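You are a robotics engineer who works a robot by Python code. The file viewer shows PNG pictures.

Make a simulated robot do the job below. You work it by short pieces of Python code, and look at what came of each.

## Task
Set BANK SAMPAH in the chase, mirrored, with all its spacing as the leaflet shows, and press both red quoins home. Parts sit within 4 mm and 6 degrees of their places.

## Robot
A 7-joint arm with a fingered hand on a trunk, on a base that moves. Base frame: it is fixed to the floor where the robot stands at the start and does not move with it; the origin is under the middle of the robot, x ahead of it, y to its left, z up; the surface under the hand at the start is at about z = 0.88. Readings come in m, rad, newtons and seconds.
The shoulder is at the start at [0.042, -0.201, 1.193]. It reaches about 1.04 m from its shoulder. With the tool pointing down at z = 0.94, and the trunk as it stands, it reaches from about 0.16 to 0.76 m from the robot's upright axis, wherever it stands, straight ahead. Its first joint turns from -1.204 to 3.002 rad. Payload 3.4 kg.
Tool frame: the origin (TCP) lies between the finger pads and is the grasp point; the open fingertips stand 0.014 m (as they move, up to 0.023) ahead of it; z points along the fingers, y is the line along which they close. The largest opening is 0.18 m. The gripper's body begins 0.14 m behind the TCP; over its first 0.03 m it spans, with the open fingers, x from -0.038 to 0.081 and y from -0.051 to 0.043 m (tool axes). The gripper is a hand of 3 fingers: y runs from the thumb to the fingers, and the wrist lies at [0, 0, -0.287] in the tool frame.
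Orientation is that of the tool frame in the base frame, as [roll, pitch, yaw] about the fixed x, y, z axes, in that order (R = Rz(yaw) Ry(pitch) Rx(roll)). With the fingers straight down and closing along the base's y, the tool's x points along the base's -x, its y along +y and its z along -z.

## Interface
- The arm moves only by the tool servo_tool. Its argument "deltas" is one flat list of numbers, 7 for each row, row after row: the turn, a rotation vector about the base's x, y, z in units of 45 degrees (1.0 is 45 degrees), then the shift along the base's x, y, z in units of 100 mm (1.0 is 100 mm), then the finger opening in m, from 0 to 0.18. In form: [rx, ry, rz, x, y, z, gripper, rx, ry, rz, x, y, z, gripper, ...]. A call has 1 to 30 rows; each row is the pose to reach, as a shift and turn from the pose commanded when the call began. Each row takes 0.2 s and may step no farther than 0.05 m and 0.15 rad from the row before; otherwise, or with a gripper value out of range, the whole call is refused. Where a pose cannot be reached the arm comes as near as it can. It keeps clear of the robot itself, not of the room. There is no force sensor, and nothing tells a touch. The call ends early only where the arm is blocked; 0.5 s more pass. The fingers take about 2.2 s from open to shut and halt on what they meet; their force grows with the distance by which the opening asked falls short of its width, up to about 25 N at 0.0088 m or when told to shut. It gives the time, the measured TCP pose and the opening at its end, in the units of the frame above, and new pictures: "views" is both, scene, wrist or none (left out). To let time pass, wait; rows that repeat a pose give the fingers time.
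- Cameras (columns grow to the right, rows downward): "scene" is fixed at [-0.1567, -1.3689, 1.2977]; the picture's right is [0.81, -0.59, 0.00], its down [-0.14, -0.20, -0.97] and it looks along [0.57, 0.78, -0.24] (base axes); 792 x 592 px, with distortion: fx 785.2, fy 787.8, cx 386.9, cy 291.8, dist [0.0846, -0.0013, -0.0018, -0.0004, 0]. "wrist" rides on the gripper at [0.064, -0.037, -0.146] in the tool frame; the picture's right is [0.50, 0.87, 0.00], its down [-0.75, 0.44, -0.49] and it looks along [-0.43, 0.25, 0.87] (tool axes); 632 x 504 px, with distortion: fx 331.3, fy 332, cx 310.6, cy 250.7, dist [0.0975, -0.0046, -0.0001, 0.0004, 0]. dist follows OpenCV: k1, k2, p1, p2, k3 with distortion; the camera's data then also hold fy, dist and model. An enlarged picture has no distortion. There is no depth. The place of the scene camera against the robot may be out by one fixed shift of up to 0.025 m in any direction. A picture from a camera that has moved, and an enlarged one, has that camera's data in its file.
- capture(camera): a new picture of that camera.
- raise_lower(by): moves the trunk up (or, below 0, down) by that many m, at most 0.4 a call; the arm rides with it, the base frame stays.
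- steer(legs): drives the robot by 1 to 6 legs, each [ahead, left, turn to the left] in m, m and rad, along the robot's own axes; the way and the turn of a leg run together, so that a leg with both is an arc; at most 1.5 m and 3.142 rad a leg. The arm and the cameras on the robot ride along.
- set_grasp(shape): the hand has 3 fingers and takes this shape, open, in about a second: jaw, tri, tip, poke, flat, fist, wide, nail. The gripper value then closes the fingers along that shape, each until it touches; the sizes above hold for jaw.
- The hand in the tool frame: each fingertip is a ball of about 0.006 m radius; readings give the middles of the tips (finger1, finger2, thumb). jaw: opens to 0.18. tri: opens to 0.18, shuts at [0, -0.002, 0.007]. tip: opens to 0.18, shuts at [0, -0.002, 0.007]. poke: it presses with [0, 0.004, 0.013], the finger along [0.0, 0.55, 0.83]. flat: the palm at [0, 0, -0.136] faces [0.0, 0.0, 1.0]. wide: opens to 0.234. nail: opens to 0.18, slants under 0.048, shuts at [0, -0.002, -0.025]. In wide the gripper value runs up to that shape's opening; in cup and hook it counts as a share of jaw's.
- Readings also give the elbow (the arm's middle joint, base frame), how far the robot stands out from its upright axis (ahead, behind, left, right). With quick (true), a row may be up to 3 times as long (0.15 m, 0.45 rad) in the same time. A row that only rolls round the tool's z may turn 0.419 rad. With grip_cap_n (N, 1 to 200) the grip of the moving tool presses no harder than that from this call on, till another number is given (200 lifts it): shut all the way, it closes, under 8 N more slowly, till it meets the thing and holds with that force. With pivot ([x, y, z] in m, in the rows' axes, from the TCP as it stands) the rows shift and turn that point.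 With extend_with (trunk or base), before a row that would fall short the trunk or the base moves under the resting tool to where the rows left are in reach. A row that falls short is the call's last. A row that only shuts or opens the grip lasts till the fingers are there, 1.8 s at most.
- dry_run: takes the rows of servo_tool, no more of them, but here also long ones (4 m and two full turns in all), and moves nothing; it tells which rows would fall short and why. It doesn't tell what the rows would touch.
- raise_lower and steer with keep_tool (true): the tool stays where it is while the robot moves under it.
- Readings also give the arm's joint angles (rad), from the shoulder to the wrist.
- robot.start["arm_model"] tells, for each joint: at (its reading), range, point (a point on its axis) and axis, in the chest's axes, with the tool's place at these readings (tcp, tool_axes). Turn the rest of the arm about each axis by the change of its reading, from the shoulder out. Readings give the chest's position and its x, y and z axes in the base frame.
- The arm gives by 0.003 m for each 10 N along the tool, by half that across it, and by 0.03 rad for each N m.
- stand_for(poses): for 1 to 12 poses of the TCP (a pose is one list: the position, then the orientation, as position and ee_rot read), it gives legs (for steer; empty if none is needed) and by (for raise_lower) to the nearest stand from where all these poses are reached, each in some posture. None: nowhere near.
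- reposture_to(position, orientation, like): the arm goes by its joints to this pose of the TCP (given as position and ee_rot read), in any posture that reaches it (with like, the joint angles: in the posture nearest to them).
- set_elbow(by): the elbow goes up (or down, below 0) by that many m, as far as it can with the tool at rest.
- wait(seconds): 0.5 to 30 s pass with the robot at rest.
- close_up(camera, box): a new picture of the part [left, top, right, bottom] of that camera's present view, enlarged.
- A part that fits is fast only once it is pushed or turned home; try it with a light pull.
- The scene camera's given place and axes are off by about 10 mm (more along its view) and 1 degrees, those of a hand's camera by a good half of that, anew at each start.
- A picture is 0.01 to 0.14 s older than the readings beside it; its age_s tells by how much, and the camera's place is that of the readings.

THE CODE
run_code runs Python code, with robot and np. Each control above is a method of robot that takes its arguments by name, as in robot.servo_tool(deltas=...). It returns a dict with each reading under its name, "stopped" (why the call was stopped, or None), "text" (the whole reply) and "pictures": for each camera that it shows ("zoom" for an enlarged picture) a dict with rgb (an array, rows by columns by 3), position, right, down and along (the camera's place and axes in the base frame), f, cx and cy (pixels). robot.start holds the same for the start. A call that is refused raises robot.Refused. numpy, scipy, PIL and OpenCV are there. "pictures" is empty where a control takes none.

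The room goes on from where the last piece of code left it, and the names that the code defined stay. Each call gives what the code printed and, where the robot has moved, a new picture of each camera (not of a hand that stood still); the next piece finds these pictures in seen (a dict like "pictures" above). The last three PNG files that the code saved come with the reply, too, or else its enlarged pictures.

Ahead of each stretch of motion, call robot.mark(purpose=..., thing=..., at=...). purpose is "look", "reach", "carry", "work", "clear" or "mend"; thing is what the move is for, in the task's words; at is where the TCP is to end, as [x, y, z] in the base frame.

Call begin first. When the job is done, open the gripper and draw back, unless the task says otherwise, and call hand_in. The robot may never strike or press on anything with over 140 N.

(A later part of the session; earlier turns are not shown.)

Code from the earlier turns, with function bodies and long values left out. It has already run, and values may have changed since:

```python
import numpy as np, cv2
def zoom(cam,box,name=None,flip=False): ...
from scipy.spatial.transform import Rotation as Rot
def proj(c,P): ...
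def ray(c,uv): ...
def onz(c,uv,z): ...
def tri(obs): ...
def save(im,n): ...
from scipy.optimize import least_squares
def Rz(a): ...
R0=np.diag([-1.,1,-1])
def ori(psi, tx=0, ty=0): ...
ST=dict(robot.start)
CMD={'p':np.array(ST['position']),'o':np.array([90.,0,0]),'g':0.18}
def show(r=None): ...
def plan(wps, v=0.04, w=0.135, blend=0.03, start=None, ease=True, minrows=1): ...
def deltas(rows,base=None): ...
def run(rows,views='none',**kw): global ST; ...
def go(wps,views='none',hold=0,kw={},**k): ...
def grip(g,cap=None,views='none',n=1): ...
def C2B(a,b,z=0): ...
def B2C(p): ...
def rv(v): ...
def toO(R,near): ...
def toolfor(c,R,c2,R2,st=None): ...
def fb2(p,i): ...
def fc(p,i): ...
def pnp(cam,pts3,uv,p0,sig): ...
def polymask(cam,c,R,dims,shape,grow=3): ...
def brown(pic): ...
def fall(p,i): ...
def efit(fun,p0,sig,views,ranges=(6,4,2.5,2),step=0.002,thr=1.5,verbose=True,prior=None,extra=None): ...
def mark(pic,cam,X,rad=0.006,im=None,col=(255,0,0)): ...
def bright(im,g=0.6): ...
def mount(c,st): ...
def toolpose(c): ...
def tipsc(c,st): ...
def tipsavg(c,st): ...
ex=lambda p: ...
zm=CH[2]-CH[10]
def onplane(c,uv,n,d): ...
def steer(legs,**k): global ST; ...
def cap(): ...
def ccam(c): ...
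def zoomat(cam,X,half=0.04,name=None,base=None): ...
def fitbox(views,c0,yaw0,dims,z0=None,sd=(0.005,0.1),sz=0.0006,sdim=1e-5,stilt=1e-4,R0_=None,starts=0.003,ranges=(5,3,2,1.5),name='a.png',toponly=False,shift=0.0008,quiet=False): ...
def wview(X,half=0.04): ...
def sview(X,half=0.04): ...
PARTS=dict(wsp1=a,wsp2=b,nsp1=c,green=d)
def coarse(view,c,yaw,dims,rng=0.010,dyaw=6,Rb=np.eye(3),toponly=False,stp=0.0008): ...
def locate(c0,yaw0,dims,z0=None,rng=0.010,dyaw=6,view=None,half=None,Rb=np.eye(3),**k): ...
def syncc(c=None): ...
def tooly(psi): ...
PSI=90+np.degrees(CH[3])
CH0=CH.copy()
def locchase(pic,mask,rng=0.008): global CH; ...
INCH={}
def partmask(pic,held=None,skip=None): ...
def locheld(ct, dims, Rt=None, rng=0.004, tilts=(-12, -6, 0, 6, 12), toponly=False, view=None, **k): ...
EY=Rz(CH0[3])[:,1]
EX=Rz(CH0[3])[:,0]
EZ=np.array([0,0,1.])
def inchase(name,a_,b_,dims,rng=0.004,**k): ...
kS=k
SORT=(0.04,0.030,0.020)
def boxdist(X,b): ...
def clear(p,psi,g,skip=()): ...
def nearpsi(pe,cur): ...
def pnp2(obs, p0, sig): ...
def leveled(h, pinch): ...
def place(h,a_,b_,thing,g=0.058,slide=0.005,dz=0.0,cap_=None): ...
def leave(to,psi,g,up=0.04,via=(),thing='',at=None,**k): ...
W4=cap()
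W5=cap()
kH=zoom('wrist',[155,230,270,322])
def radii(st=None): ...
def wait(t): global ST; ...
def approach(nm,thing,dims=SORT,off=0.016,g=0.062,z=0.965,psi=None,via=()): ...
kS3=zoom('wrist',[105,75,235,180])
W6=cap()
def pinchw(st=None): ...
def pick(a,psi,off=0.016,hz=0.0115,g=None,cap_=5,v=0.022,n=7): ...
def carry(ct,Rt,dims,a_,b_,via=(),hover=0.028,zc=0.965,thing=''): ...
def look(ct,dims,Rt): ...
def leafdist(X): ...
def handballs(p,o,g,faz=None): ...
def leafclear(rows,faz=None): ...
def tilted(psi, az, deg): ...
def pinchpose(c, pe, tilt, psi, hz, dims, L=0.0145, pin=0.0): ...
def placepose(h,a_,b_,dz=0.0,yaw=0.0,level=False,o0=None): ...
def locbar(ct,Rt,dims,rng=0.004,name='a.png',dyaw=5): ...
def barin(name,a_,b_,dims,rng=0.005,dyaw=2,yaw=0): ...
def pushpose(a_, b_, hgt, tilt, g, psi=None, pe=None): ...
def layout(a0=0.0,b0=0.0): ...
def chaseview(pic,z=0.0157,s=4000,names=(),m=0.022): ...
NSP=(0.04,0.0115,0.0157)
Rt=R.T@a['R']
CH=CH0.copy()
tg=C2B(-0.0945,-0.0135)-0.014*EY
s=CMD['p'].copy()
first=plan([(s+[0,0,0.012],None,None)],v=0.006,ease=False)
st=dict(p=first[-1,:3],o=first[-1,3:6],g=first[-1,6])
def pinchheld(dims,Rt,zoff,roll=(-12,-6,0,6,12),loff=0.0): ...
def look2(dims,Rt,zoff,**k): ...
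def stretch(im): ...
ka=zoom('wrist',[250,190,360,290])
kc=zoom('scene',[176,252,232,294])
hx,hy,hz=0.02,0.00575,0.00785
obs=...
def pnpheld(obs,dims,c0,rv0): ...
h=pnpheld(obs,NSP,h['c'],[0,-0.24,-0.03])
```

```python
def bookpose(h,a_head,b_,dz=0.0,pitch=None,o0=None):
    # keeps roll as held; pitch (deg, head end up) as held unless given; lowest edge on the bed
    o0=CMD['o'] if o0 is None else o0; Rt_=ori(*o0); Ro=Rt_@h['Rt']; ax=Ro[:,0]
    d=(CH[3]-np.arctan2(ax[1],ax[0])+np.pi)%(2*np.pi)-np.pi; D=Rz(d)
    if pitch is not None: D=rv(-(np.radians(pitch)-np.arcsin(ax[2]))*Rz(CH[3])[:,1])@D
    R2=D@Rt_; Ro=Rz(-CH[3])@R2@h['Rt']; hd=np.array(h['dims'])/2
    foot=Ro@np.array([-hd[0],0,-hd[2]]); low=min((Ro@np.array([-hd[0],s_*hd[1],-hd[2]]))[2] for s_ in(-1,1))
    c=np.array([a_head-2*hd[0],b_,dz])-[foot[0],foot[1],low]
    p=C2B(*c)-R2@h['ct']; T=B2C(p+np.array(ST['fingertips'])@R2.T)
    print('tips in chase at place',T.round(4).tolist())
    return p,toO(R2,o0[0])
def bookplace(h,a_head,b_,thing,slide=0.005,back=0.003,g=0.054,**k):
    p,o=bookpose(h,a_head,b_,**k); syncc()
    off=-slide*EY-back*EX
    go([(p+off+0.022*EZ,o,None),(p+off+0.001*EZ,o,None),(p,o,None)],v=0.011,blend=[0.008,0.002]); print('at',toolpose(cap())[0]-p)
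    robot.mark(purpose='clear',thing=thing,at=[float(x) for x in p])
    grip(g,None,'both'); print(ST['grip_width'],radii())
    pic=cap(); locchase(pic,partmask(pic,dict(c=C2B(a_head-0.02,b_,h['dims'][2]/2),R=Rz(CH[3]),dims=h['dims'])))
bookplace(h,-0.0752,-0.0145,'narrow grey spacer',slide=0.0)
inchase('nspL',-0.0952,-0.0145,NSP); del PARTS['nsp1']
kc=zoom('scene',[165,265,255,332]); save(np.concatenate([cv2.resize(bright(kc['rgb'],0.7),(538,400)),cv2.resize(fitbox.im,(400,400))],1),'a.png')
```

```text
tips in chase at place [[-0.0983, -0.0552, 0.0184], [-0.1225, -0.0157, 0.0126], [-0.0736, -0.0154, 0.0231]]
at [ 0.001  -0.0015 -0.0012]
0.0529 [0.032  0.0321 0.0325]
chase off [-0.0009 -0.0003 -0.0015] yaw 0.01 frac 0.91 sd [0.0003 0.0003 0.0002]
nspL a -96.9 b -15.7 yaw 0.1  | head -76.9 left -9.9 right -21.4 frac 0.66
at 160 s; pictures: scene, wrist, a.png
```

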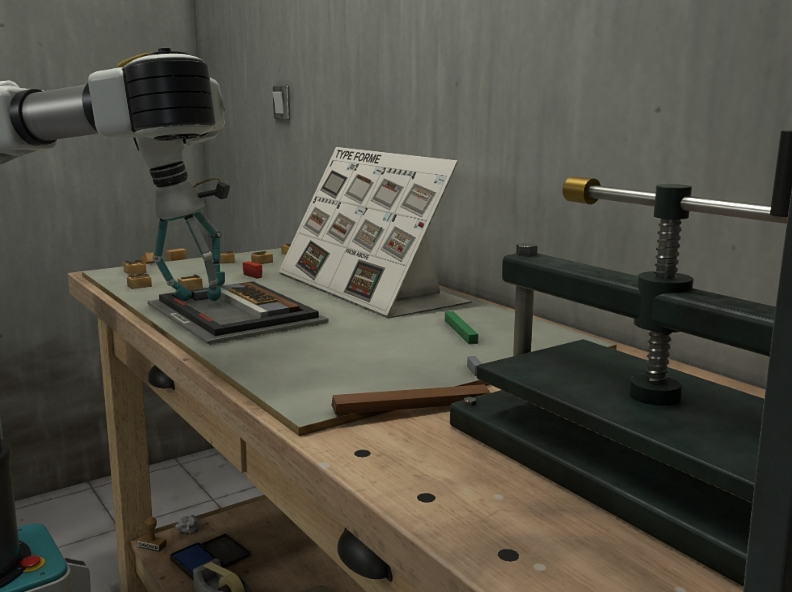

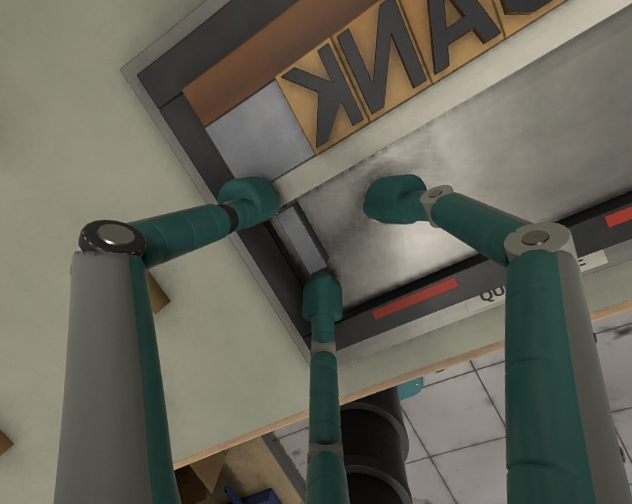

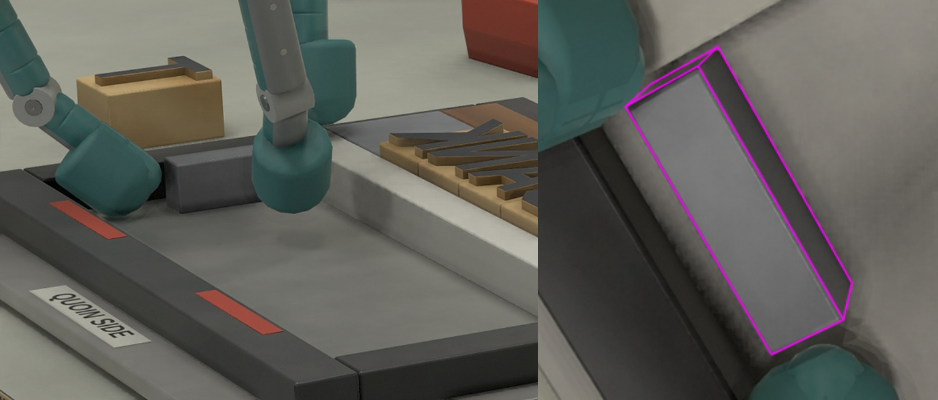

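```python
kc=zoom('scene',[135,238,197,284]); kHS=kc; save(stretch(kc['rgb']),'a.png'); save(np.concatenate([stretch(kS3['rgb']),stretch(kS['rgb'])],1),'b.png')
```

```text
at 160 s; pictures: a.png, b.png
```

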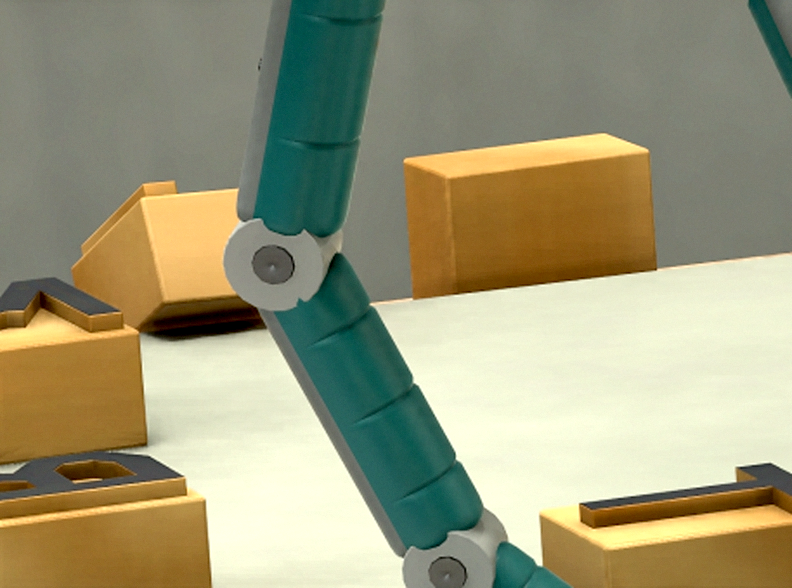

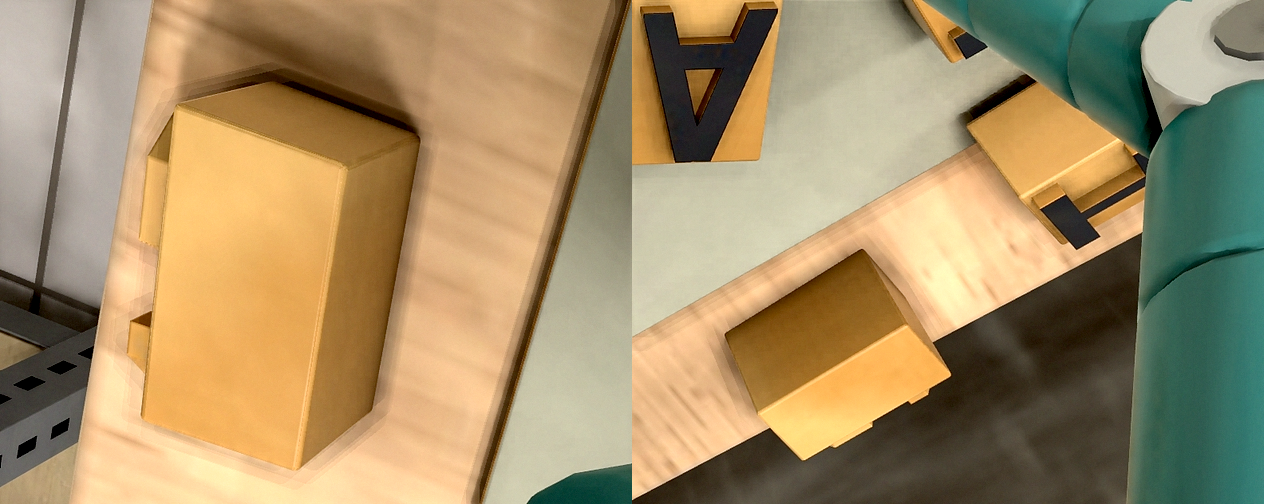

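```python
def pnp3(obs,c0,R0_):
    cams=[]
    for c,_,_ in obs:
        if not any(c is d for d in cams): cams.append(c)
    def f(p):
        r=[]
        for c,X,uv in obs:
            i=[c is d for d in cams].index(True)
            r+=list((proj(ccam(c),rv(p[3:6])@R0_@np.array(X)+p[:3]+p[6+3*i:9+3*i])-uv)/3)
        return np.r_[r,p[6:]/0.001]
    s=least_squares(f,np.r_[c0,np.zeros(3+3*len(cams))],x_scale=0.01); print('res',s.fun[:2*len(obs)].round(1),'shifts',s.x[6:].round(4))
    return dict(c=s.x[:3],R=rv(s.x[3:6])@R0_)
hx,hy,hz=0.02,0.015,0.01
obs=[(kH,(hx,hy,hz),(245,172)),(kH,(hx,-hy,hz),(443,378)),(kH,(hx,-hy,-hz),(541,245)),(kH,(hx,hy,-hz),(385,68)),(kH,(-hx,hy,hz),(75,243)),
     (kS,(hx,hy,-hz),(334,124)),(kS,(hx,hy,hz),(391,198)),(kHS,(hx,-hy,hz),(141,196)),(kHS,(hx,-hy,-hz),(163,304)),(kHS,(-hx,-hy,hz),(71,268))]
PH=pnp3(obs,[0.447,0.39,0.905],Rz(-np.pi/2)@rv([0,-0.6,0])); PH['dims']=SORT
print('H',PH['c'],Rot.from_matrix(PH['R']).as_euler('xyz',degrees=True)); print((np.array([[a_,b_,c_] for a_ in(-hx,hx) for b_ in(-hy,hy) for c_ in(-hz,hz)])@PH['R'].T+PH['c']).round(4))
# toppled sort as an upright box: x long, y 20, z 30
obs=[(kS3,(hx,hz,hy),(176,104)),(kS3,(hx,-hz,hy),(346,168)),(kS3,(-hx,-hz,hy),(298,470)),(kS3,(-hx,hz,hy),(140,418)),(kS3,(hx,-hz,-hy),(420,136)),(kS3,(-hx,-hz,-hy),(373,410)),(kS3,(hx,hz,-hy),(273,81)),
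     (kS,(hx,-hz,-hy),(93,335)),(kS,(-hx,-hz,-hy),(231,249)),(kS,(-hx,-hz,hy),(274,325)),(kS,(hx,-hz,hy),(127,412)),(kS,(hx,hz,hy),(172,461)),(kS,(-hx,hz,hy),(319,375)),
     (kHS,(-hx,hz,hy),(403,159)),(kHS,(-hx,-hz,hy),(446,178)),(kHS,(hx,-hz,hy),(648,150)),(kHS,(hx,hz,hy),(606,133))]
PS=pnp3(obs,[0.52,0.405,0.897],np.eye(3)); print('S',PS['c'],Rot.from_matrix(PS['R']).as_euler('xyz',degrees=True))
print('bench edge',onz(ccam(kS3),[(153,2),(71,500)],zm-0.012),'mat edge',onz(ccam(kS3),[(630,12),(489,500)],zm))
print('rack',tri([(ccam(W4),(262,462)),(ccam(W5),(68,440))]))
for zz in (0.6,0.7,0.8): print(zz,onz(ccam(W4),[(262,462),(350,358)],zz))
save(np.concatenate([bright(W4['rgb'])[250:,100:],bright(W6['rgb'])[100:354,:532]],1),'a.png')
```

```text
res [ 2.6  1.   0.2  1.5  0.7  3.  -4.9 -5.   0.8 -0.9  0.8 -0.5 -0.8 -0.4 -0.2  0.5 -0.2 -0.  -0.4 -0.4] shifts [-0.002  -0.0004 -0.0009  0.0006  0.0009  0.0008  0.0014 -0.0005  0.0001]
H [0.4495 0.4028 0.8979] [ -3.3901 -27.5281 -87.0646]
[[0.4332 0.4155 0.8806]
 [0.434  0.4248 0.8983]
 [0.4632 0.4162 0.8791]
 [0.4639 0.4255 0.8968]
 [0.4351 0.3801 0.8991]
 [0.4358 0.3893 0.9168]
 [0.465  0.3808 0.8975]
 [0.4657 0.3901 0.9152]]
res [ 0.  -0.3  0.3 -0.7 -0.3  0.7  0.2  0.6  0.4 -0.3 -0.6  0.2 -0.3 -0.6 -0.7 -0.8 -0.4 -1.   0.9 -0.4 -0.6  0.7 -0.3  0.1  0.6 -0.1 -0.5  0.2 -0.2
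 -0.3  0.6 -0.  -0.4 -0. ] shifts [-0.0016 -0.0012 -0.0007  0.0008  0.0016  0.0011  0.0008 -0.0004 -0.0004]
S [0.52   0.4201 0.8952] [ 0.225  -0.2269  1.7258]
bench edge [[0.5421 0.4446 0.8821]
 [0.4696 0.4467 0.8821]] mat edge [[0.5655 0.385  0.8941]
 [0.498  0.3866 0.8941]]
rack (array([0.2004, 1.0789, 0.6523]), [np.float64(0.009325254062360051), np.float64(0.00932525406235999)])
0.6 [[0.1687 1.1875 0.6   ]
 [0.1456 0.7402 0.6   ]]
0.7 [[0.2289 1.0122 0.7   ]
 [0.2101 0.6496 0.7   ]]
0.8 [[0.289  0.837  0.8   ]
 [0.2747 0.5591 0.8   ]]
at 160 s; pictures: a.png
```

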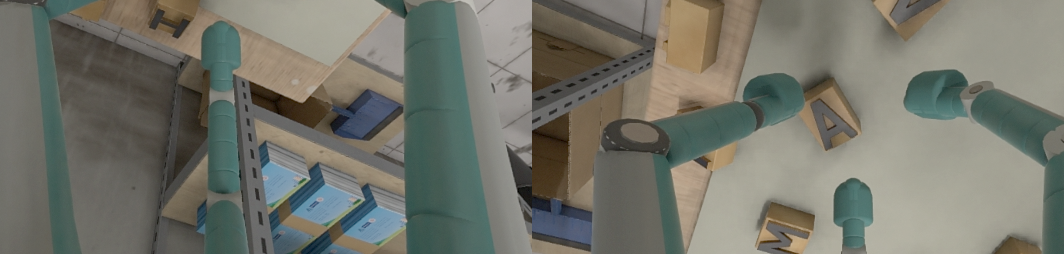

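```python
def vline(obs):
    A=[];b=[]
    for c,uv in obs:
        d=ray(ccam(c),uv)[0][:2]; n=np.array([-d[1],d[0]])/np.linalg.norm(d); A.append(n); b.append(n@ccam(c)['position'][:2])
    return np.linalg.lstsq(np.array(A),np.array(b),rcond=None)[:2]
print('post',vline([(W4,(349,400)),(W5,(200,402)),(W6,(60,183))]))
obs=[o_ for o_ in [(kH,(hx,hy,hz),(245,172)),(kH,(hx,-hy,hz),(443,378)),(kH,(hx,-hy,-hz),(541,245)),(kH,(-hx,hy,hz),(75,243)),
     (kS,(hx,hy,-hz),(334,124)),(kS,(hx,hy,hz),(391,198)),(kHS,(hx,-hy,hz),(141,196)),(kHS,(hx,-hy,-hz),(163,304)),(kHS,(-hx,-hy,hz),(71,268))]]
PH=pnp3(obs,PH['c'],PH['R']); PH['dims']=SORT; print('H',PH['c'],Rot.from_matrix(PH['R']).as_euler('xyz',degrees=True))
def drypose(p,o,dy=0.0,pre=None):
    syncc(); p=np.array(p)-[0,dy,0]; o=np.r_[o,0,0] if np.isscalar(o) else o
    rows=plan([(CMD['p']+[0,0,0.04],None,None),(p+[0,0,0.05],o,0.06),(p,o,0.06)])
    if len(rows)>30: rows=rows[np.linspace(0,len(rows)-1,30).round().astype(int)]
    print(p.round(3),np.round(o),robot.dry_run(deltas=deltas(rows))['text'].split('fingertips')[0].strip())
for psi in (93,213,333):
    drypose([0.4495,0.395,0.914],tilted(psi,93,27),0.11)
for psi in (152,272):
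    drypose([0.52,0.435,0.90],tilted(psi,92,35),0.11)
drypose([0.776,0.30,0.913],186,0.11); drypose([0.744,0.30,0.913],tilted(186,200,5),0.11)
```

```text
post (array([0.1282, 0.7926]), array([0.]))
res [-0.2  0.3  0.2 -0.   0.3  0.2 -0.6 -0.6  0.3 -0.3 -0.5 -0.4 -0.   0.3  0.8 -0.4 -1.2 -0.1] shifts [-0.0011 -0.0004 -0.0003  0.0003  0.0007  0.0007  0.0008 -0.0003 -0.0003]
H [0.4497 0.4017 0.8988] [ -2.5678 -27.82   -86.1907]
[0.45  0.285 0.914] [93. 27.  0.] every row is in reach
[0.45  0.285 0.914] [216. -14.  23.] every row is in reach
[0.45  0.285 0.914] [330. -14. -23.] every row is in reach
[0.52  0.325 0.9  ] [147.  19.  30.] every row is in reach
[0.52  0.325 0.9  ] [272. -35.   0.] every row is in reach
[0.776 0.19  0.913] [186   0   0] would fall short: row 13, 14, 15 (row 13: joint 4 at its end (1 is at the shoulder); short by 0.023 m and 0.017 rad; the last pose is in reach with the trunk moved by -0.1 m; with extend_with the robot looks for a place from which the rows are in reach)
[0.744 0.19  0.913] [186.   5.  -1.] every row is in reach
at 160 s; pictures: scene, wrist
```

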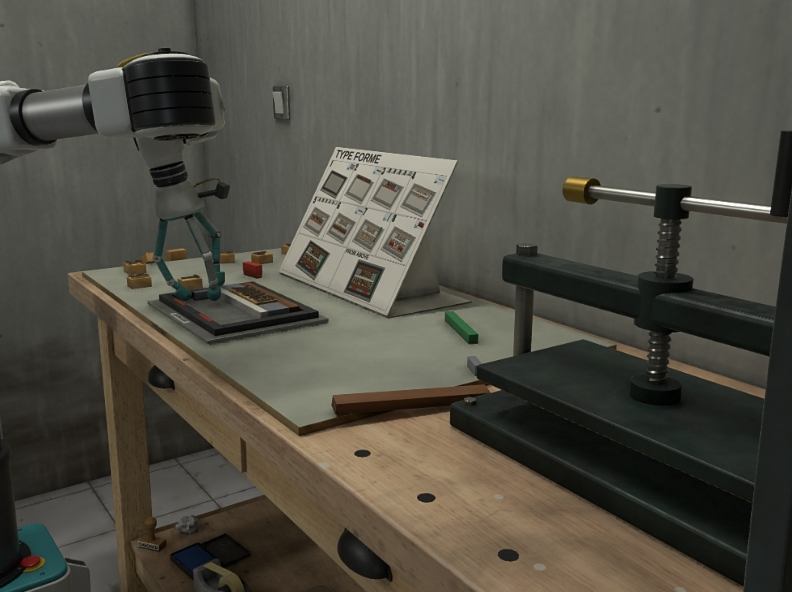

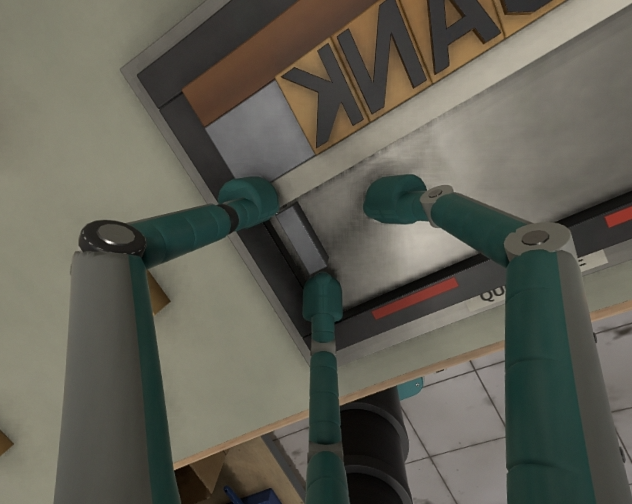

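```python
def tiltpinch(b,axis,Lsign,psi_near,pin_local,Lp,tilt=None):
    pass
def poseH(b):
    # pinch across the width; third finger beyond the raised end
    L=-b['R'][:,0]; up=b['R'][:,2]; pe=np.degrees(np.arctan2(L[1],L[0])); t=np.degrees(np.arcsin(-L[2]))
    o=tilted(pe+120,pe,t); R=ori(*o); Lv=rv(np.radians(t)*tooly(pe+90))@tooly(pe)
    X=b['c']+0.0025*up-0.001*L
    return X-0.012*Lv-0.0072*R[:,2],o
p,o=poseH(PH); print(p,o,[b[0].round(4) for b in handballs(p,o,0.05)[0:45:15]])
robot.mark(purpose='reach',thing='sort H',at=[float(x) for x in p])
syncc(); s=CMD['p'].copy()
go([(s+[0,0,0.035],None,None),(s+[0.015,0.10,0.05],[212,-5,10],0.05)],blend=0.018)
steer([[0,0.13,0]]); syncc()
go([(p+[0,-0.04,0.06],o,0.05),(p-0.045*ori(*o)[:,2],o,0.05)],views='both',blend=0.03); show()
def locfree(b,dims,rng=0.004,**k):
    view=wview(b['c'],0.04); sc,c1_,y=coarse(view,b['c'],0,dims,rng,4,b['R'])
    f=fitbox([view],c1_,y,dims,starts=0,ranges=(2.5,2,1.5),R0_=b['R'],stilt=0.03,sz=0.001,**k); return f
f=locfree(PH,SORT); print(Rot.from_matrix(f['R']).as_euler('xyz',degrees=True))
```

```text
[0.4503 0.3947 0.9135] [216.9458 -14.7803  23.8391] [array([0.4523, 0.3641, 0.9218]), array([0.4228, 0.4034, 0.9001]), array([0.4763, 0.4069, 0.9001])]
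t 166.4 p [0.4499 0.4155 0.9538] psi 211.0 z [ 0.029 -0.463 -0.886] g 0.0503 stop None
  tips [[0.0265, 0.0161, 0.0067], [-0.0275, 0.0146, 0.0085], [0.0006, -0.0303, 0.0067]] 
  q [1.911, -0.171, -1.906, 1.286, -1.316, 1.763, 0.773] elbow [0.4016, 0.2052, 1.3031] base [0.0008, 0.3098, 0.001] chest [0.0215, 0.3095, 1.2096]
fit c [0.4475 0.4006 0.8978] yaw -0.1 tilt [-1.5 -0.8] dims [0.04 0.03 0.02] frac 0.67 moved [ 0.0002 -0.0003 -0.001 ] shifts []
[ -1.8005 -29.356  -86.6507]
at 166 s; pictures: scene, wrist, a.png
```

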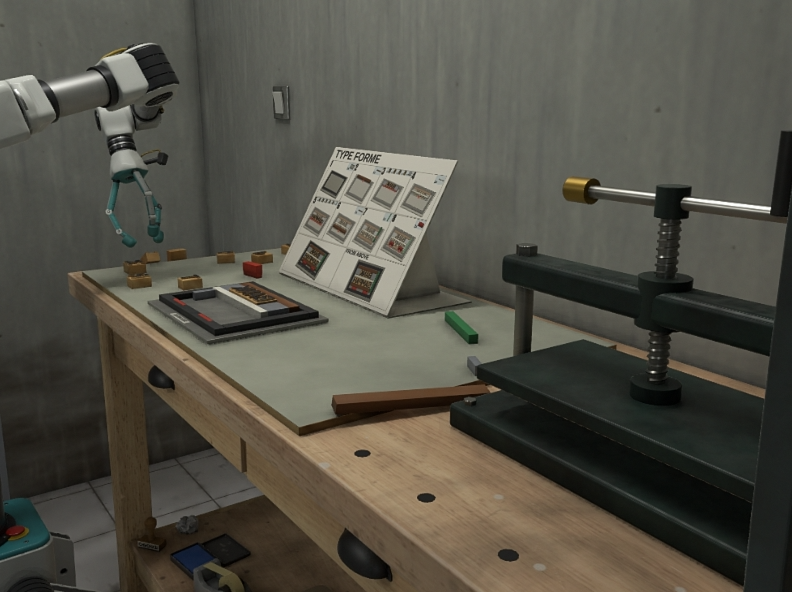

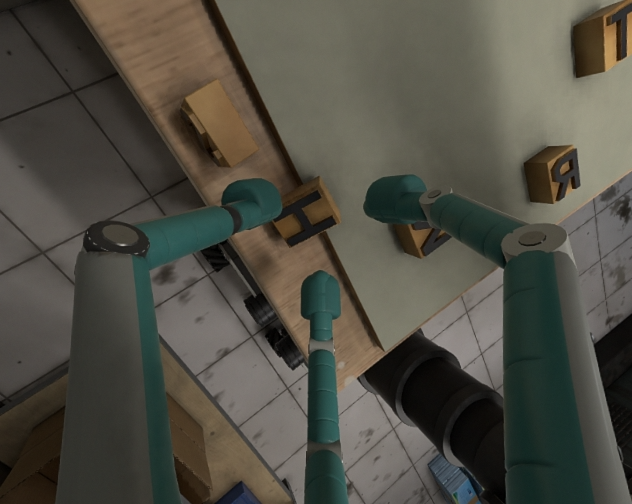

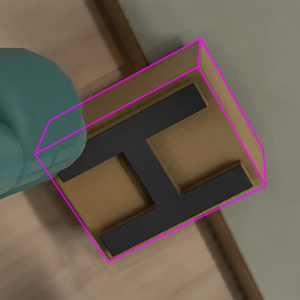

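```python
kS4=zoom('wrist',[160,72,280,172]); save(stretch(kS4['rgb']),'b.png')
PH=f; p,o=poseH(PH); syncc()
go([(p-0.022*ori(*o)[:,2],o,None),(p,o,None)],v=0.016,blend=0.01)
grip(0.032,5,'both',n=6); print('width',ST['grip_width'],'radii',radii(),pinchw())
R=ori(*o); Rt=R.T@PH['R']@Rz(np.pi); ct=(PH['c']-p)@R
h=locheld(ct,SORT,Rt,tilts=(0,)); print(ct); print((tipsc(cap(),ST)-h['c'])@h['R'])
```

```text
width 0.0303 radii [0.0156 0.0218 0.0222] 0.03889087296526012
held coarse 0.58 frac 0.77 in tool [-0.011  -0.0055  0.0105] euler(base) [ 2.7 30.9 96.5]
[-0.0113 -0.0064  0.0097]
[[-0.028   0.0012  0.0044]
 [-0.0016  0.0189  0.003 ]
 [-0.0027 -0.02    0.0042]]
at 170 s; pictures: scene, wrist, b.png, a.png
```

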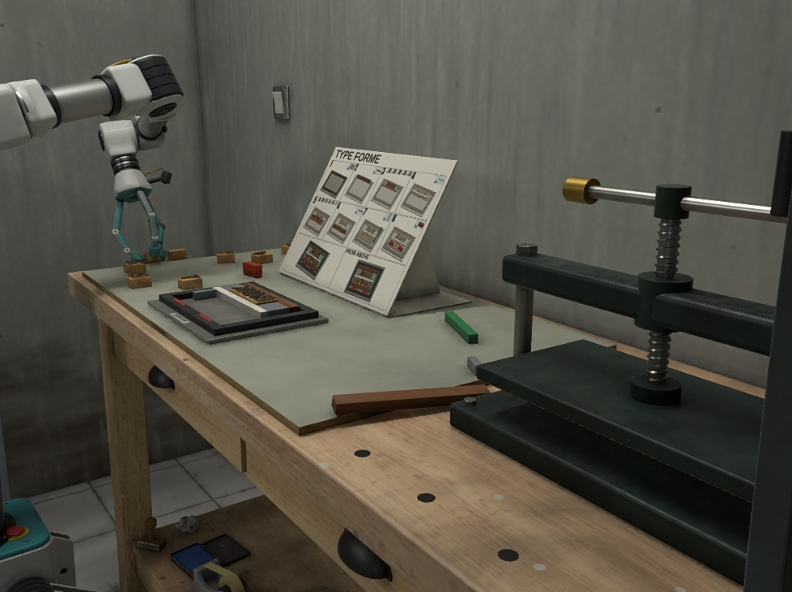

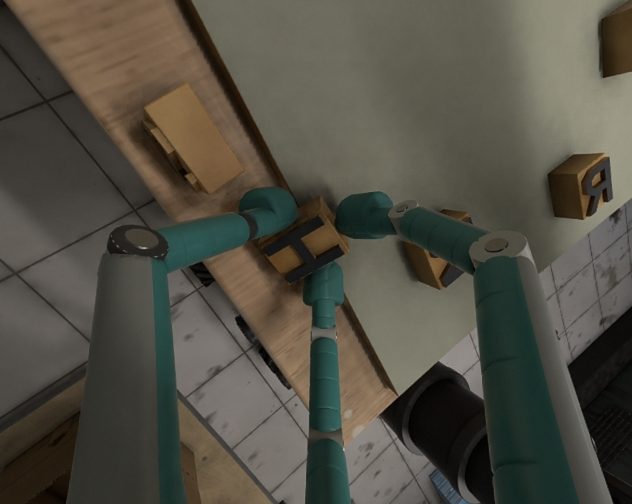

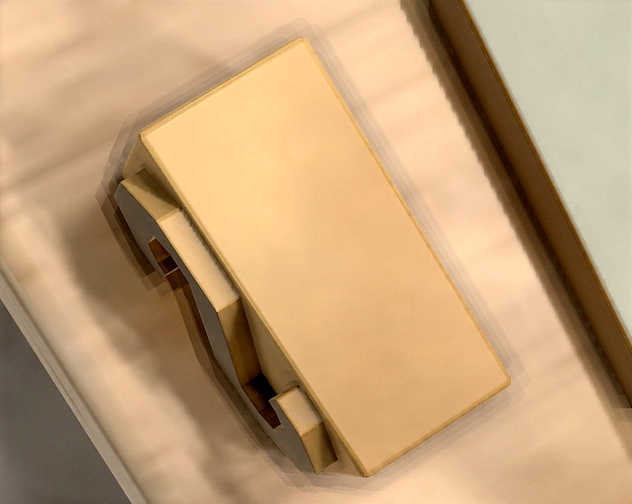

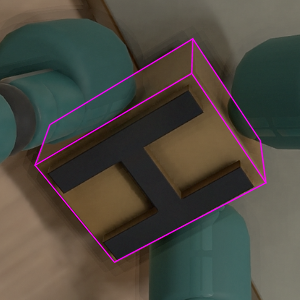

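```python
CH=CH0.copy()
p,o=placepose(h,-0.0952,-0.056,o0=np.array([118.,0,0])); print(p,o)
robot.mark(purpose='carry',thing='sort H',at=[float(x) for x in p])
syncc(); s=CMD['p'].copy()
first=plan([(s+[0,0,0.012],None,None)],v=0.006,ease=False); st=dict(p=first[-1,:3],o=first[-1,3:6],g=first[-1,6])
run(np.r_[first,plan([(s+[0,-0.008,0.052],None,None),([0.44,0.25,0.968],[185,0,0],None),(np.r_[p[:2]-0.003*EX[:2],0.962],o,None),(p-0.003*EX+0.03*EZ,o,None)],blend=[0.02,0.06,0.02],start=st)],'both')
print(ST['grip_width'],radii(),pinchw(),ST['joint angles'])
def look3(ct,dims,Rt,pitches=(-10,-5,0,5,10),ax='y'):
    best=None; pic=cap(); p,R=toolpose(pic); view=wview(p+R@ct,0.036)
    for t in pitches:
        Rq=R@Rt@Rot.from_euler(ax,t,degrees=True).as_matrix(); sc,c1_,y=coarse(view,p+R@ct,0,dims,0.004,6,Rq)
        if best is None or sc>best[0]: best=(sc,c1_,y,Rq)
    h=fitbox([view],best[1],best[2],dims,starts=0,ranges=(2.5,2,1.5),R0_=best[3],stilt=0.08,sz=0.001,quiet=True); i1=fitbox.im
    h['ct']=(h['c']-p)@R; h['Rt']=R.T@h['R']; T=tipsc(pic,ST); h['pin']=T[np.argsort(radii())[1:]].mean(0)
    print('held %.2f %.2f'%(best[0],h['frac']),h['ct'],Rot.from_matrix(h['R']).as_euler('xyz',degrees=True).round(1),'tips',((T-h['c'])@h['R']).round(4).tolist())
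    locchase(pic,partmask(pic,h)); k=zoomat('scene',h['c'],0.04)
    save(np.concatenate([cv2.resize(bright(k['rgb'],0.7),(484,360)),cv2.resize(i1,(360,360))],1),'a.png'); return h
h=look3(h['ct'],SORT,h['Rt'])
```

```text
[ 0.3922 -0.0475  0.9211] [115.2509   0.       0.    ]
0.0306 [0.0208 0.0228 0.023 ] 0.039784670414620756 [2.152, 1.435, -2.03, 2.054, -1.496, 1.6, 1.737]
held 0.66 0.76 [-0.0113 -0.0064  0.0109] [ 1.7 -1.  -3.1] tips [[-0.0336, 0.0007, 0.0053], [-0.0013, 0.0201, 0.0023], [-0.0017, -0.0197, 0.0039]]
chase off [ 0.0026 -0.0005  0.0003] yaw -0.00 frac 0.76 sd [0.0003 0.0005 0.0003]
at 175 s; pictures: scene, wrist, a.png
```

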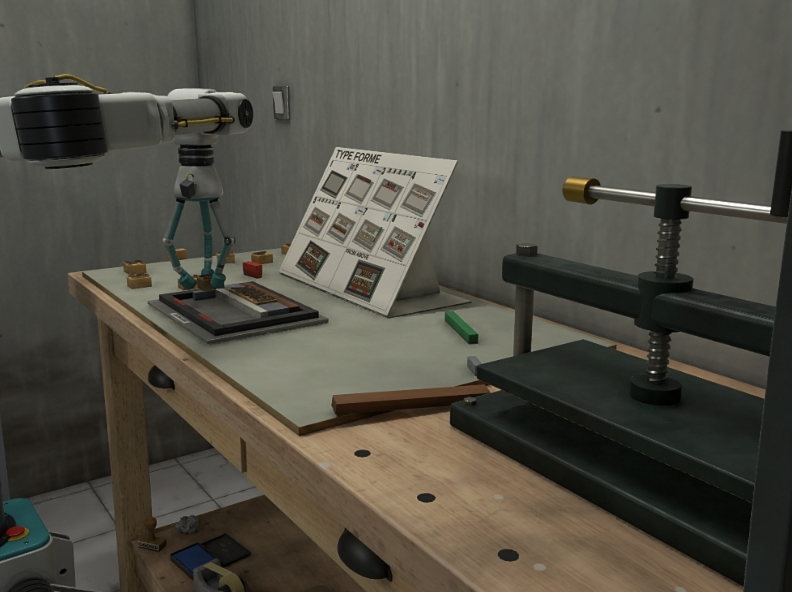

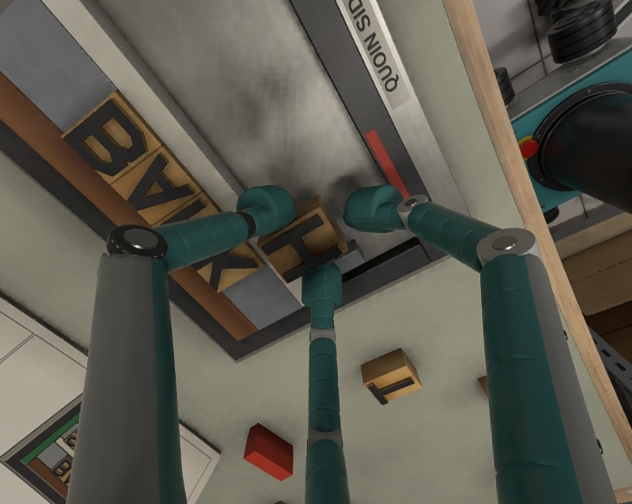

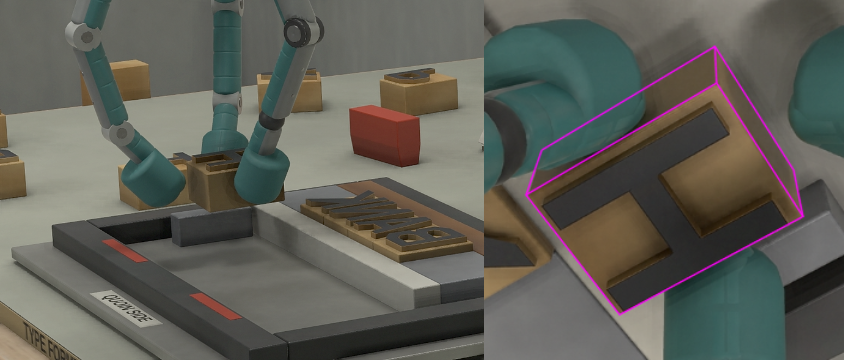

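```python
p,o=placepose(h,-0.0948,-0.0565); syncc()
go([(p-0.004*EX+0.02*EZ,o,None),(p-0.004*EX+0.0007*EZ,o,None),(p,o,None)],v=0.012,blend=[0.008,0.002])
robot.mark(purpose='clear',thing='sort H',at=[float(x) for x in p])
grip(0.044,None,'both'); print(radii())
pic=cap(); locchase(pic,partmask(pic,dict(c=C2B(-0.095,-0.0565,0.01),R=Rz(CH[3]),dims=SORT)))
inchase('H',-0.095,-0.0565,SORT); i1=fitbox.im
a,psi=approach('A2','second sort A',off=0.014,psi=PARTS['A2']['yaw']*180/np.pi+90-120)
save(np.concatenate([i1,fitbox.im],1),'a.png'); print(psi)
```

```text
[0.0272 0.0274 0.0291]
chase off [ 0.001  -0.0004 -0.0004] yaw 0.06 frac 0.67 sd [0.0003 0.0004 0.0003]
H a -94.4 b -55.3 yaw 0.1  | head -74.4 left -40.3 right -70.3 frac 0.69
  tip [0.562 0.313] [('A2', np.float64(5.3)), ('P', np.float64(81.8))]
  tip [0.621 0.288] [('A2', np.float64(5.3)), ('P', np.float64(21.0))]
  tip [0.614 0.352] [('A2', np.float64(29.3)), ('P', np.float64(83.1))]
t 181.3 p [0.5995 0.3184 0.9658] psi 126.9 z [-0.003 -0.001 -1.   ] g 0.0587 stop None
  tips [[0.0311, 0.0183, 0.0063], [-0.0323, 0.0184, 0.008], [-0.0001, -0.0358, 0.0083]] 
  q [1.892, 0.307, -1.88, 1.267, -1.264, 1.436, 1.827] elbow [0.4038, 0.0241, 1.2948] base [0.0008, 0.3098, 0.001] chest [0.0231, 0.3081, 1.2072]
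coarse 0.98 [-0.0004  0.0004  0.    ] fit c [0.5928 0.3053 0.9036] yaw 156.8 tilt [ 0. -0.] dims [0.04 0.03 0.02] frac 0.80 moved [-0.0002  0.0002 -0.0005] shifts []
126.8252325203197
at 181 s; pictures: scene, wrist, a.png
```

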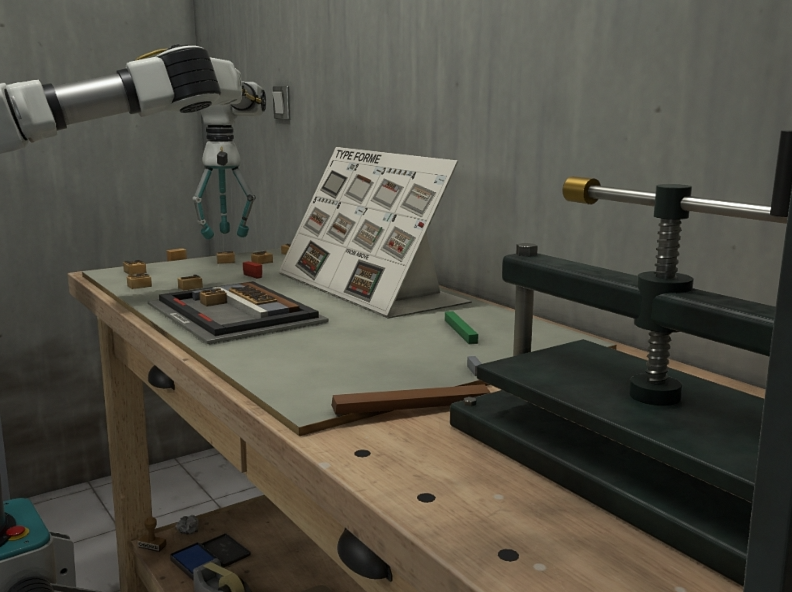

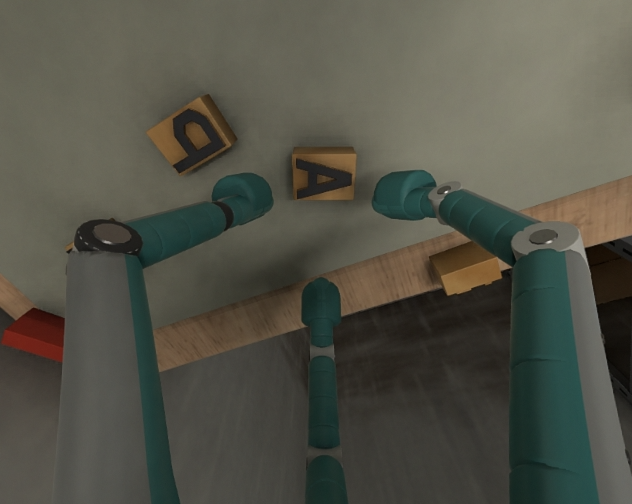

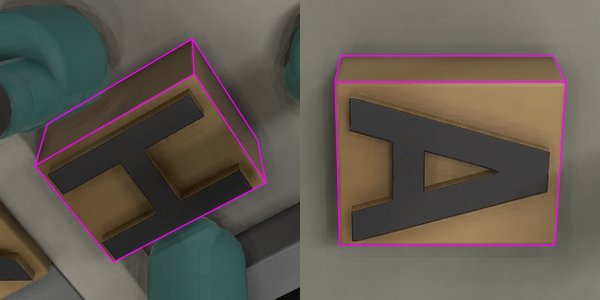

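```python
kQ2=zoom('wrist',[0,290,110,378])
def carry2(ct,Rt,dims,a_,b_,psi,tilt=13,via=(),hover=0.03,zc=0.965,thing=''):
    Ro=ori(psi)@Rt; y=np.degrees(np.arctan2(Ro[1,0],Ro[0,0])); d=(np.degrees(CH0[3])-y+180)%360-180; assert abs(d)<15; psi+=d
    o=tilted(psi,180+np.degrees(CH0[3]),tilt); p=C2B(a_,b_,dims[2]/2+0.004)-ori(*o)@ct
    robot.mark(purpose='carry',thing=thing,at=[float(x) for x in p])
    syncc(); s=CMD['p'].copy(); o0=CMD['o'].copy()
    first=plan([(s+[0,0,0.012],None,None)],v=0.006,ease=False); st=dict(p=first[-1,:3],o=first[-1,3:6],g=first[-1,6])
    wp=[([s[0],s[1],zc],None,None)]+[(v,o0+(o-o0)*(i+1)/(len(via)+1),None) for i,v in enumerate(via)]+[(np.r_[p[:2],max(zc,p[2]+hover+0.01)],o,None),(p+hover*EZ,o,None)]
    rows=np.r_[first,plan(wp,blend=[0.02]+[0.06]*len(via)+[0.02],start=st)]
    run(rows,'both'); print('t',ST['time_s'],'width',ST['grip_width'],'radii',radii(),'pinch %.4f'%pinchw(),'q',ST['joint angles'])
ct,Rt=pick(a,psi,off=0.015,hz=0.0128)
assert 0.044<pinchw()<0.0512
carry2(ct*[1.15,1.15,1],Rt,SORT,-0.098,-0.091,328,thing='second sort A')
h=look3(ct*[1.15,1.15,1],SORT,Rt,ax='x')
```

```text
t 185.0 width 0.0322 radii [0.0284 0.0039 0.0274] pinch 0.0487
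t 192.5 width 0.033 radii [0.0294 0.0039 0.0274] pinch 0.0496 q [1.906, 1.677, -1.747, 2.124, -1.651, 1.48, -2.128]
held 0.69 0.81 [ 0.0143 -0.0077  0.0096] [ -3.7 -13.3  -1.2] tips [[0.0254, -0.0028, 0.0019], [-0.0018, -0.0201, 0.0021], [-0.0242, -0.0021, 0.0022]]
chase off [-0.0001 -0.0034  0.0002] yaw -0.01 frac 0.71 sd [0.0003 0.0005 0.0002]
at 193 s; pictures: scene, wrist, a.png
```

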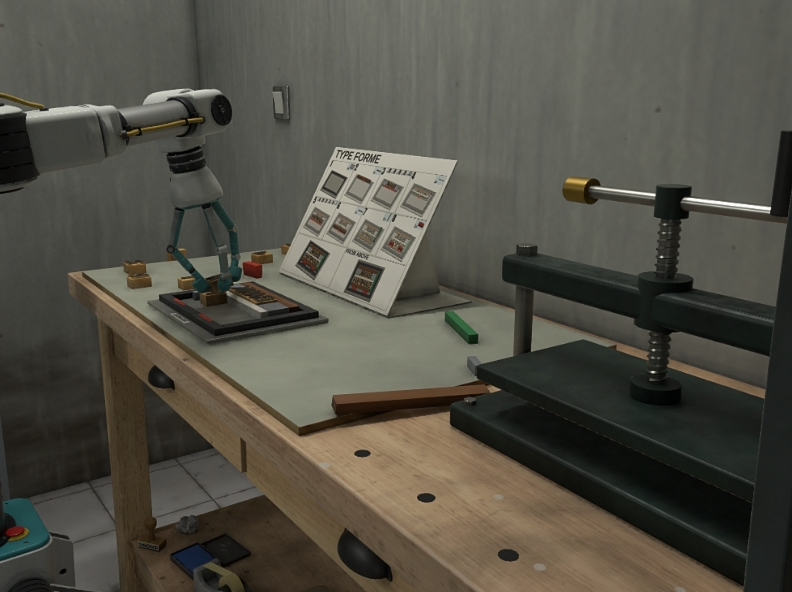

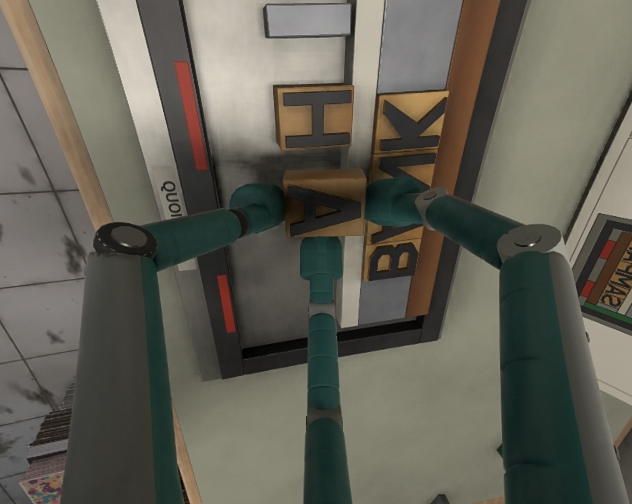

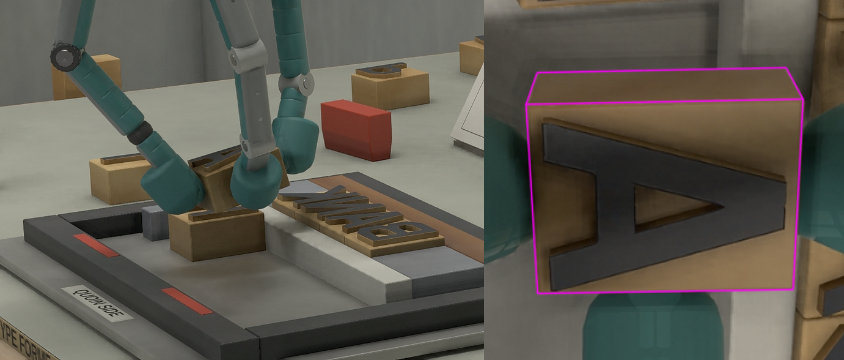

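```python
def bookpose(h,a_head,b_,dz=0.0,pitch=None,o0=None,fixroll=1.0):
    o0=CMD['o'] if o0 is None else o0; Rt_=ori(*o0); e=Rot.from_matrix(Rt_@h['Rt']).as_euler('xyz')
    R2=Rot.from_euler('xyz',[e[0]*(1-fixroll),e[1] if pitch is None else -np.radians(pitch),CH[3]]).as_matrix()@h['Rt'].T
    Ro=Rz(-CH[3])@R2@h['Rt']; hd=np.array(h['dims'])/2
    foot=Ro@np.array([-hd[0],0,-hd[2]]); low=min((Ro@np.array([-hd[0],s_*hd[1],-hd[2]]))[2] for s_ in(-1,1))
    c=np.array([a_head-2*hd[0],b_,dz])-[foot[0],foot[1],low]
    p=C2B(*c)-R2@h['ct']; T=B2C(p+np.array(ST['fingertips'])@R2.T)
    print('tips in chase at place',T.round(4).tolist())
    return p,toO(R2,o0[0])
def bookplace(h,a_head,b_,thing,slide=0.005,back=0.002,g=0.054,**k):
    p,o=bookpose(h,a_head,b_,**k); syncc()
    off=-slide*EY-back*EX
    r1=plan([(p+off+0.022*EZ,o,None),(p+off+0.0015*EZ,o,None)],v=0.011,blend=0.008); st=dict(p=r1[-1,:3],o=r1[-1,3:6],g=r1[-1,6])
    run(np.r_[r1[:-1],plan([(p-0.002*EY+0.0012*EZ-0.0005*EX,o,None),(p,o,None)],v=0.005,start=st,blend=0.001)]); print('at',toolpose(cap())[0]-p)
    robot.mark(purpose='clear',thing=thing,at=[float(x) for x in p])
    grip(g,None,'both'); print(ST['grip_width'],radii())
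    pic=cap(); locchase(pic,partmask(pic,dict(c=C2B(a_head-0.02,b_,h['dims'][2]/2),R=Rz(CH[3]),dims=h['dims'])))
inchase('H',-0.0944,-0.0553,SORT,quiet=False) if False else None
bookplace(h,-0.0748,-0.0560,'second sort A',slide=0.035,pitch=14)
inchase('A2',-0.095,-0.0565,SORT); inchase('H',-0.0945,-0.0265,SORT); INCH['nspL']=(-0.096,-0.006,0,NSP); del PARTS['A2']
save(chaseview(cap(),0.02,names=['K','N','nspL','H','A2','white'])[250:,:600],'a.png')
```

```text
tips in chase at place [[-0.0737, -0.0588, 0.0225], [-0.1001, -0.0761, 0.0161], [-0.1218, -0.0581, 0.0109]]
Traceback (most recent call last):
  File "code92", line 20, in <module>
    bookplace(h,-0.0748,-0.0560,'second sort A',slide=0.035,pitch=14)
    ~~~~~~~~~^^^^^^^^^^^^^^^^^^^^^^^^^^^^^^^^^^^^^^^^^^^^^^^^^^^^^^^^
  File "code92", line 12, in bookplace
    p,o=bookpose(h,a_head,b_,**k); syncc()
        ~~~~~~~~^^^^^^^^^^^^^^^^^
  File "code92", line 10, in bookpose
    return p,toO(R2,o0[0])
             ~~~^^^^^^^^^^
  File "code21", line 6, in toO
    o=np.array([psi,a[0],a[1]]); assert np.allclose(ori(*o),R,atol=1e-6)
                                        ~~~~~~~~~~~^^^^^^^^^^^^^^^^^^^^^
AssertionError
at 193 s; pictures: none, as the robot has not moved
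```

```python
def toO(R,near):
    M=R0.T@R; a=Rot.from_matrix(M).as_euler('xyz',degrees=True)
    psi=90-a[2]; psi+=360*np.round((near-psi)/360)
    o=np.array([psi,a[0],a[1]]); assert np.allclose(ori(*o),R,atol=1e-3)
    return o
bookplace(h,-0.0748,-0.0560,'second sort A',slide=0.035,pitch=14.3)
inchase('A2',-0.095,-0.0565,SORT); inchase('H',-0.0945,-0.0265,SORT); INCH['nspL']=(-0.096,-0.006,0,NSP); del PARTS['A2']
LAY=layout()
save(chaseview(cap(),0.02,names=['K','N','nspL','H','A2','white'])[250:,:600],'a.png')
```

```text
tips in chase at place [[-0.0738, -0.0588, 0.0227], [-0.1001, -0.0761, 0.0162], [-0.1219, -0.0581, 0.0108]]
at [-0.0006  0.     -0.0011]
0.0547 [0.0344 0.0338 0.0326]
chase off [-0.0009 -0.0035  0.0003] yaw 0.05 frac 0.61 sd [0.0002 0.0002 0.0002]
A2 a -98.1 b -57.5 yaw 0.3  | head -78.1 left -42.5 right -72.5 frac 0.58
H a -94.4 b -27.6 yaw -0.2  | head -74.4 left -12.6 right -42.6 frac 0.74
at 197 s; pictures: scene, wrist, a.png
```

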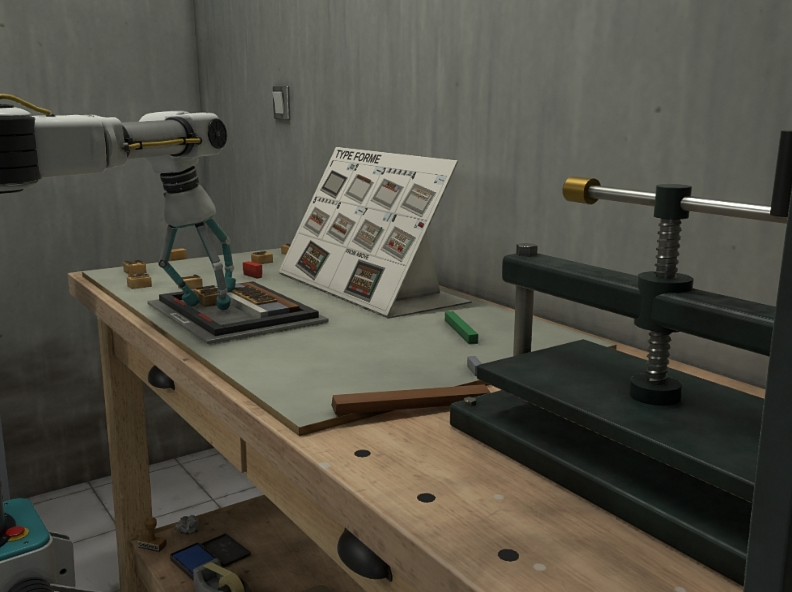

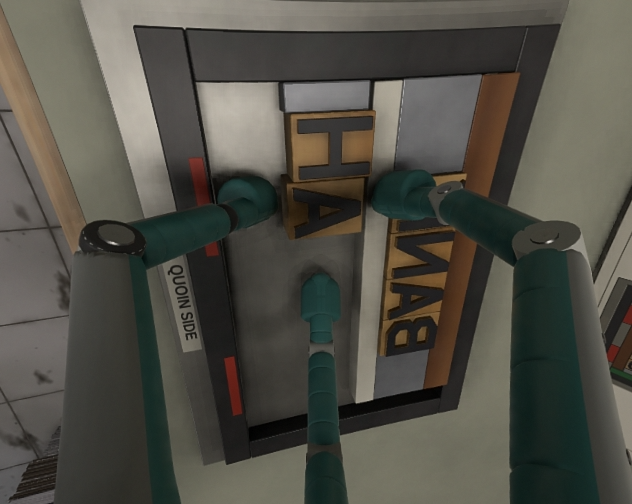

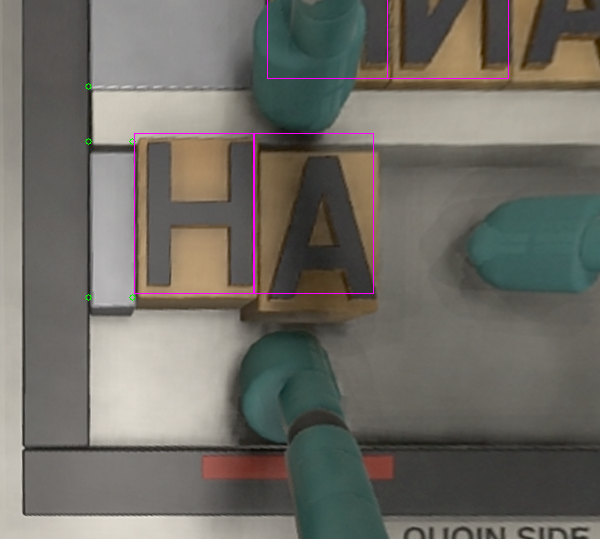

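```python
NSP=(0.04,0.012,0.0157); LAY=layout()
a,psi=approach('P','sort P',off=0.013,psi=PARTS['P']['yaw']*180/np.pi+90,via=[[0.53,0.19,0.972]]); print(psi)
```

```text
tip [0.626 0.244] [('P', np.float64(5.4)), ('Q1', np.float64(83.2))]
  tip [0.69 0.25] [('P', np.float64(5.4)), ('A3', np.float64(56.8))]
  tip [0.652 0.302] [('P', np.float64(28.7)), ('A3', np.float64(84.8))]
t 200.8 p [0.6557 0.2685 0.9659] psi 275.8 z [-0.002  0.002 -1.   ] g 0.0616 stop None
  tips [[0.0319, 0.0176, 0.0074], [-0.0324, 0.0184, 0.0066], [0.0001, -0.0374, 0.0073]] 
  q [1.724, 0.346, -1.648, 1.072, -1.47, 1.576, -0.949] elbow [0.4082, 0.0103, 1.2506] base [0.0008, 0.3098, 0.001] chest [0.0215, 0.3069, 1.215]
coarse 0.82 [-0.0036 -0.002   0.    ] fit c [0.6539 0.2499 0.9036] yaw 185.8 tilt [ 0. -0.] dims [0.04 0.03 0.02] frac 0.70 moved [-0.0001 -0.0004 -0.0005] shifts []
275.8478737827031
at 201 s; pictures: scene, wrist, a.png
```

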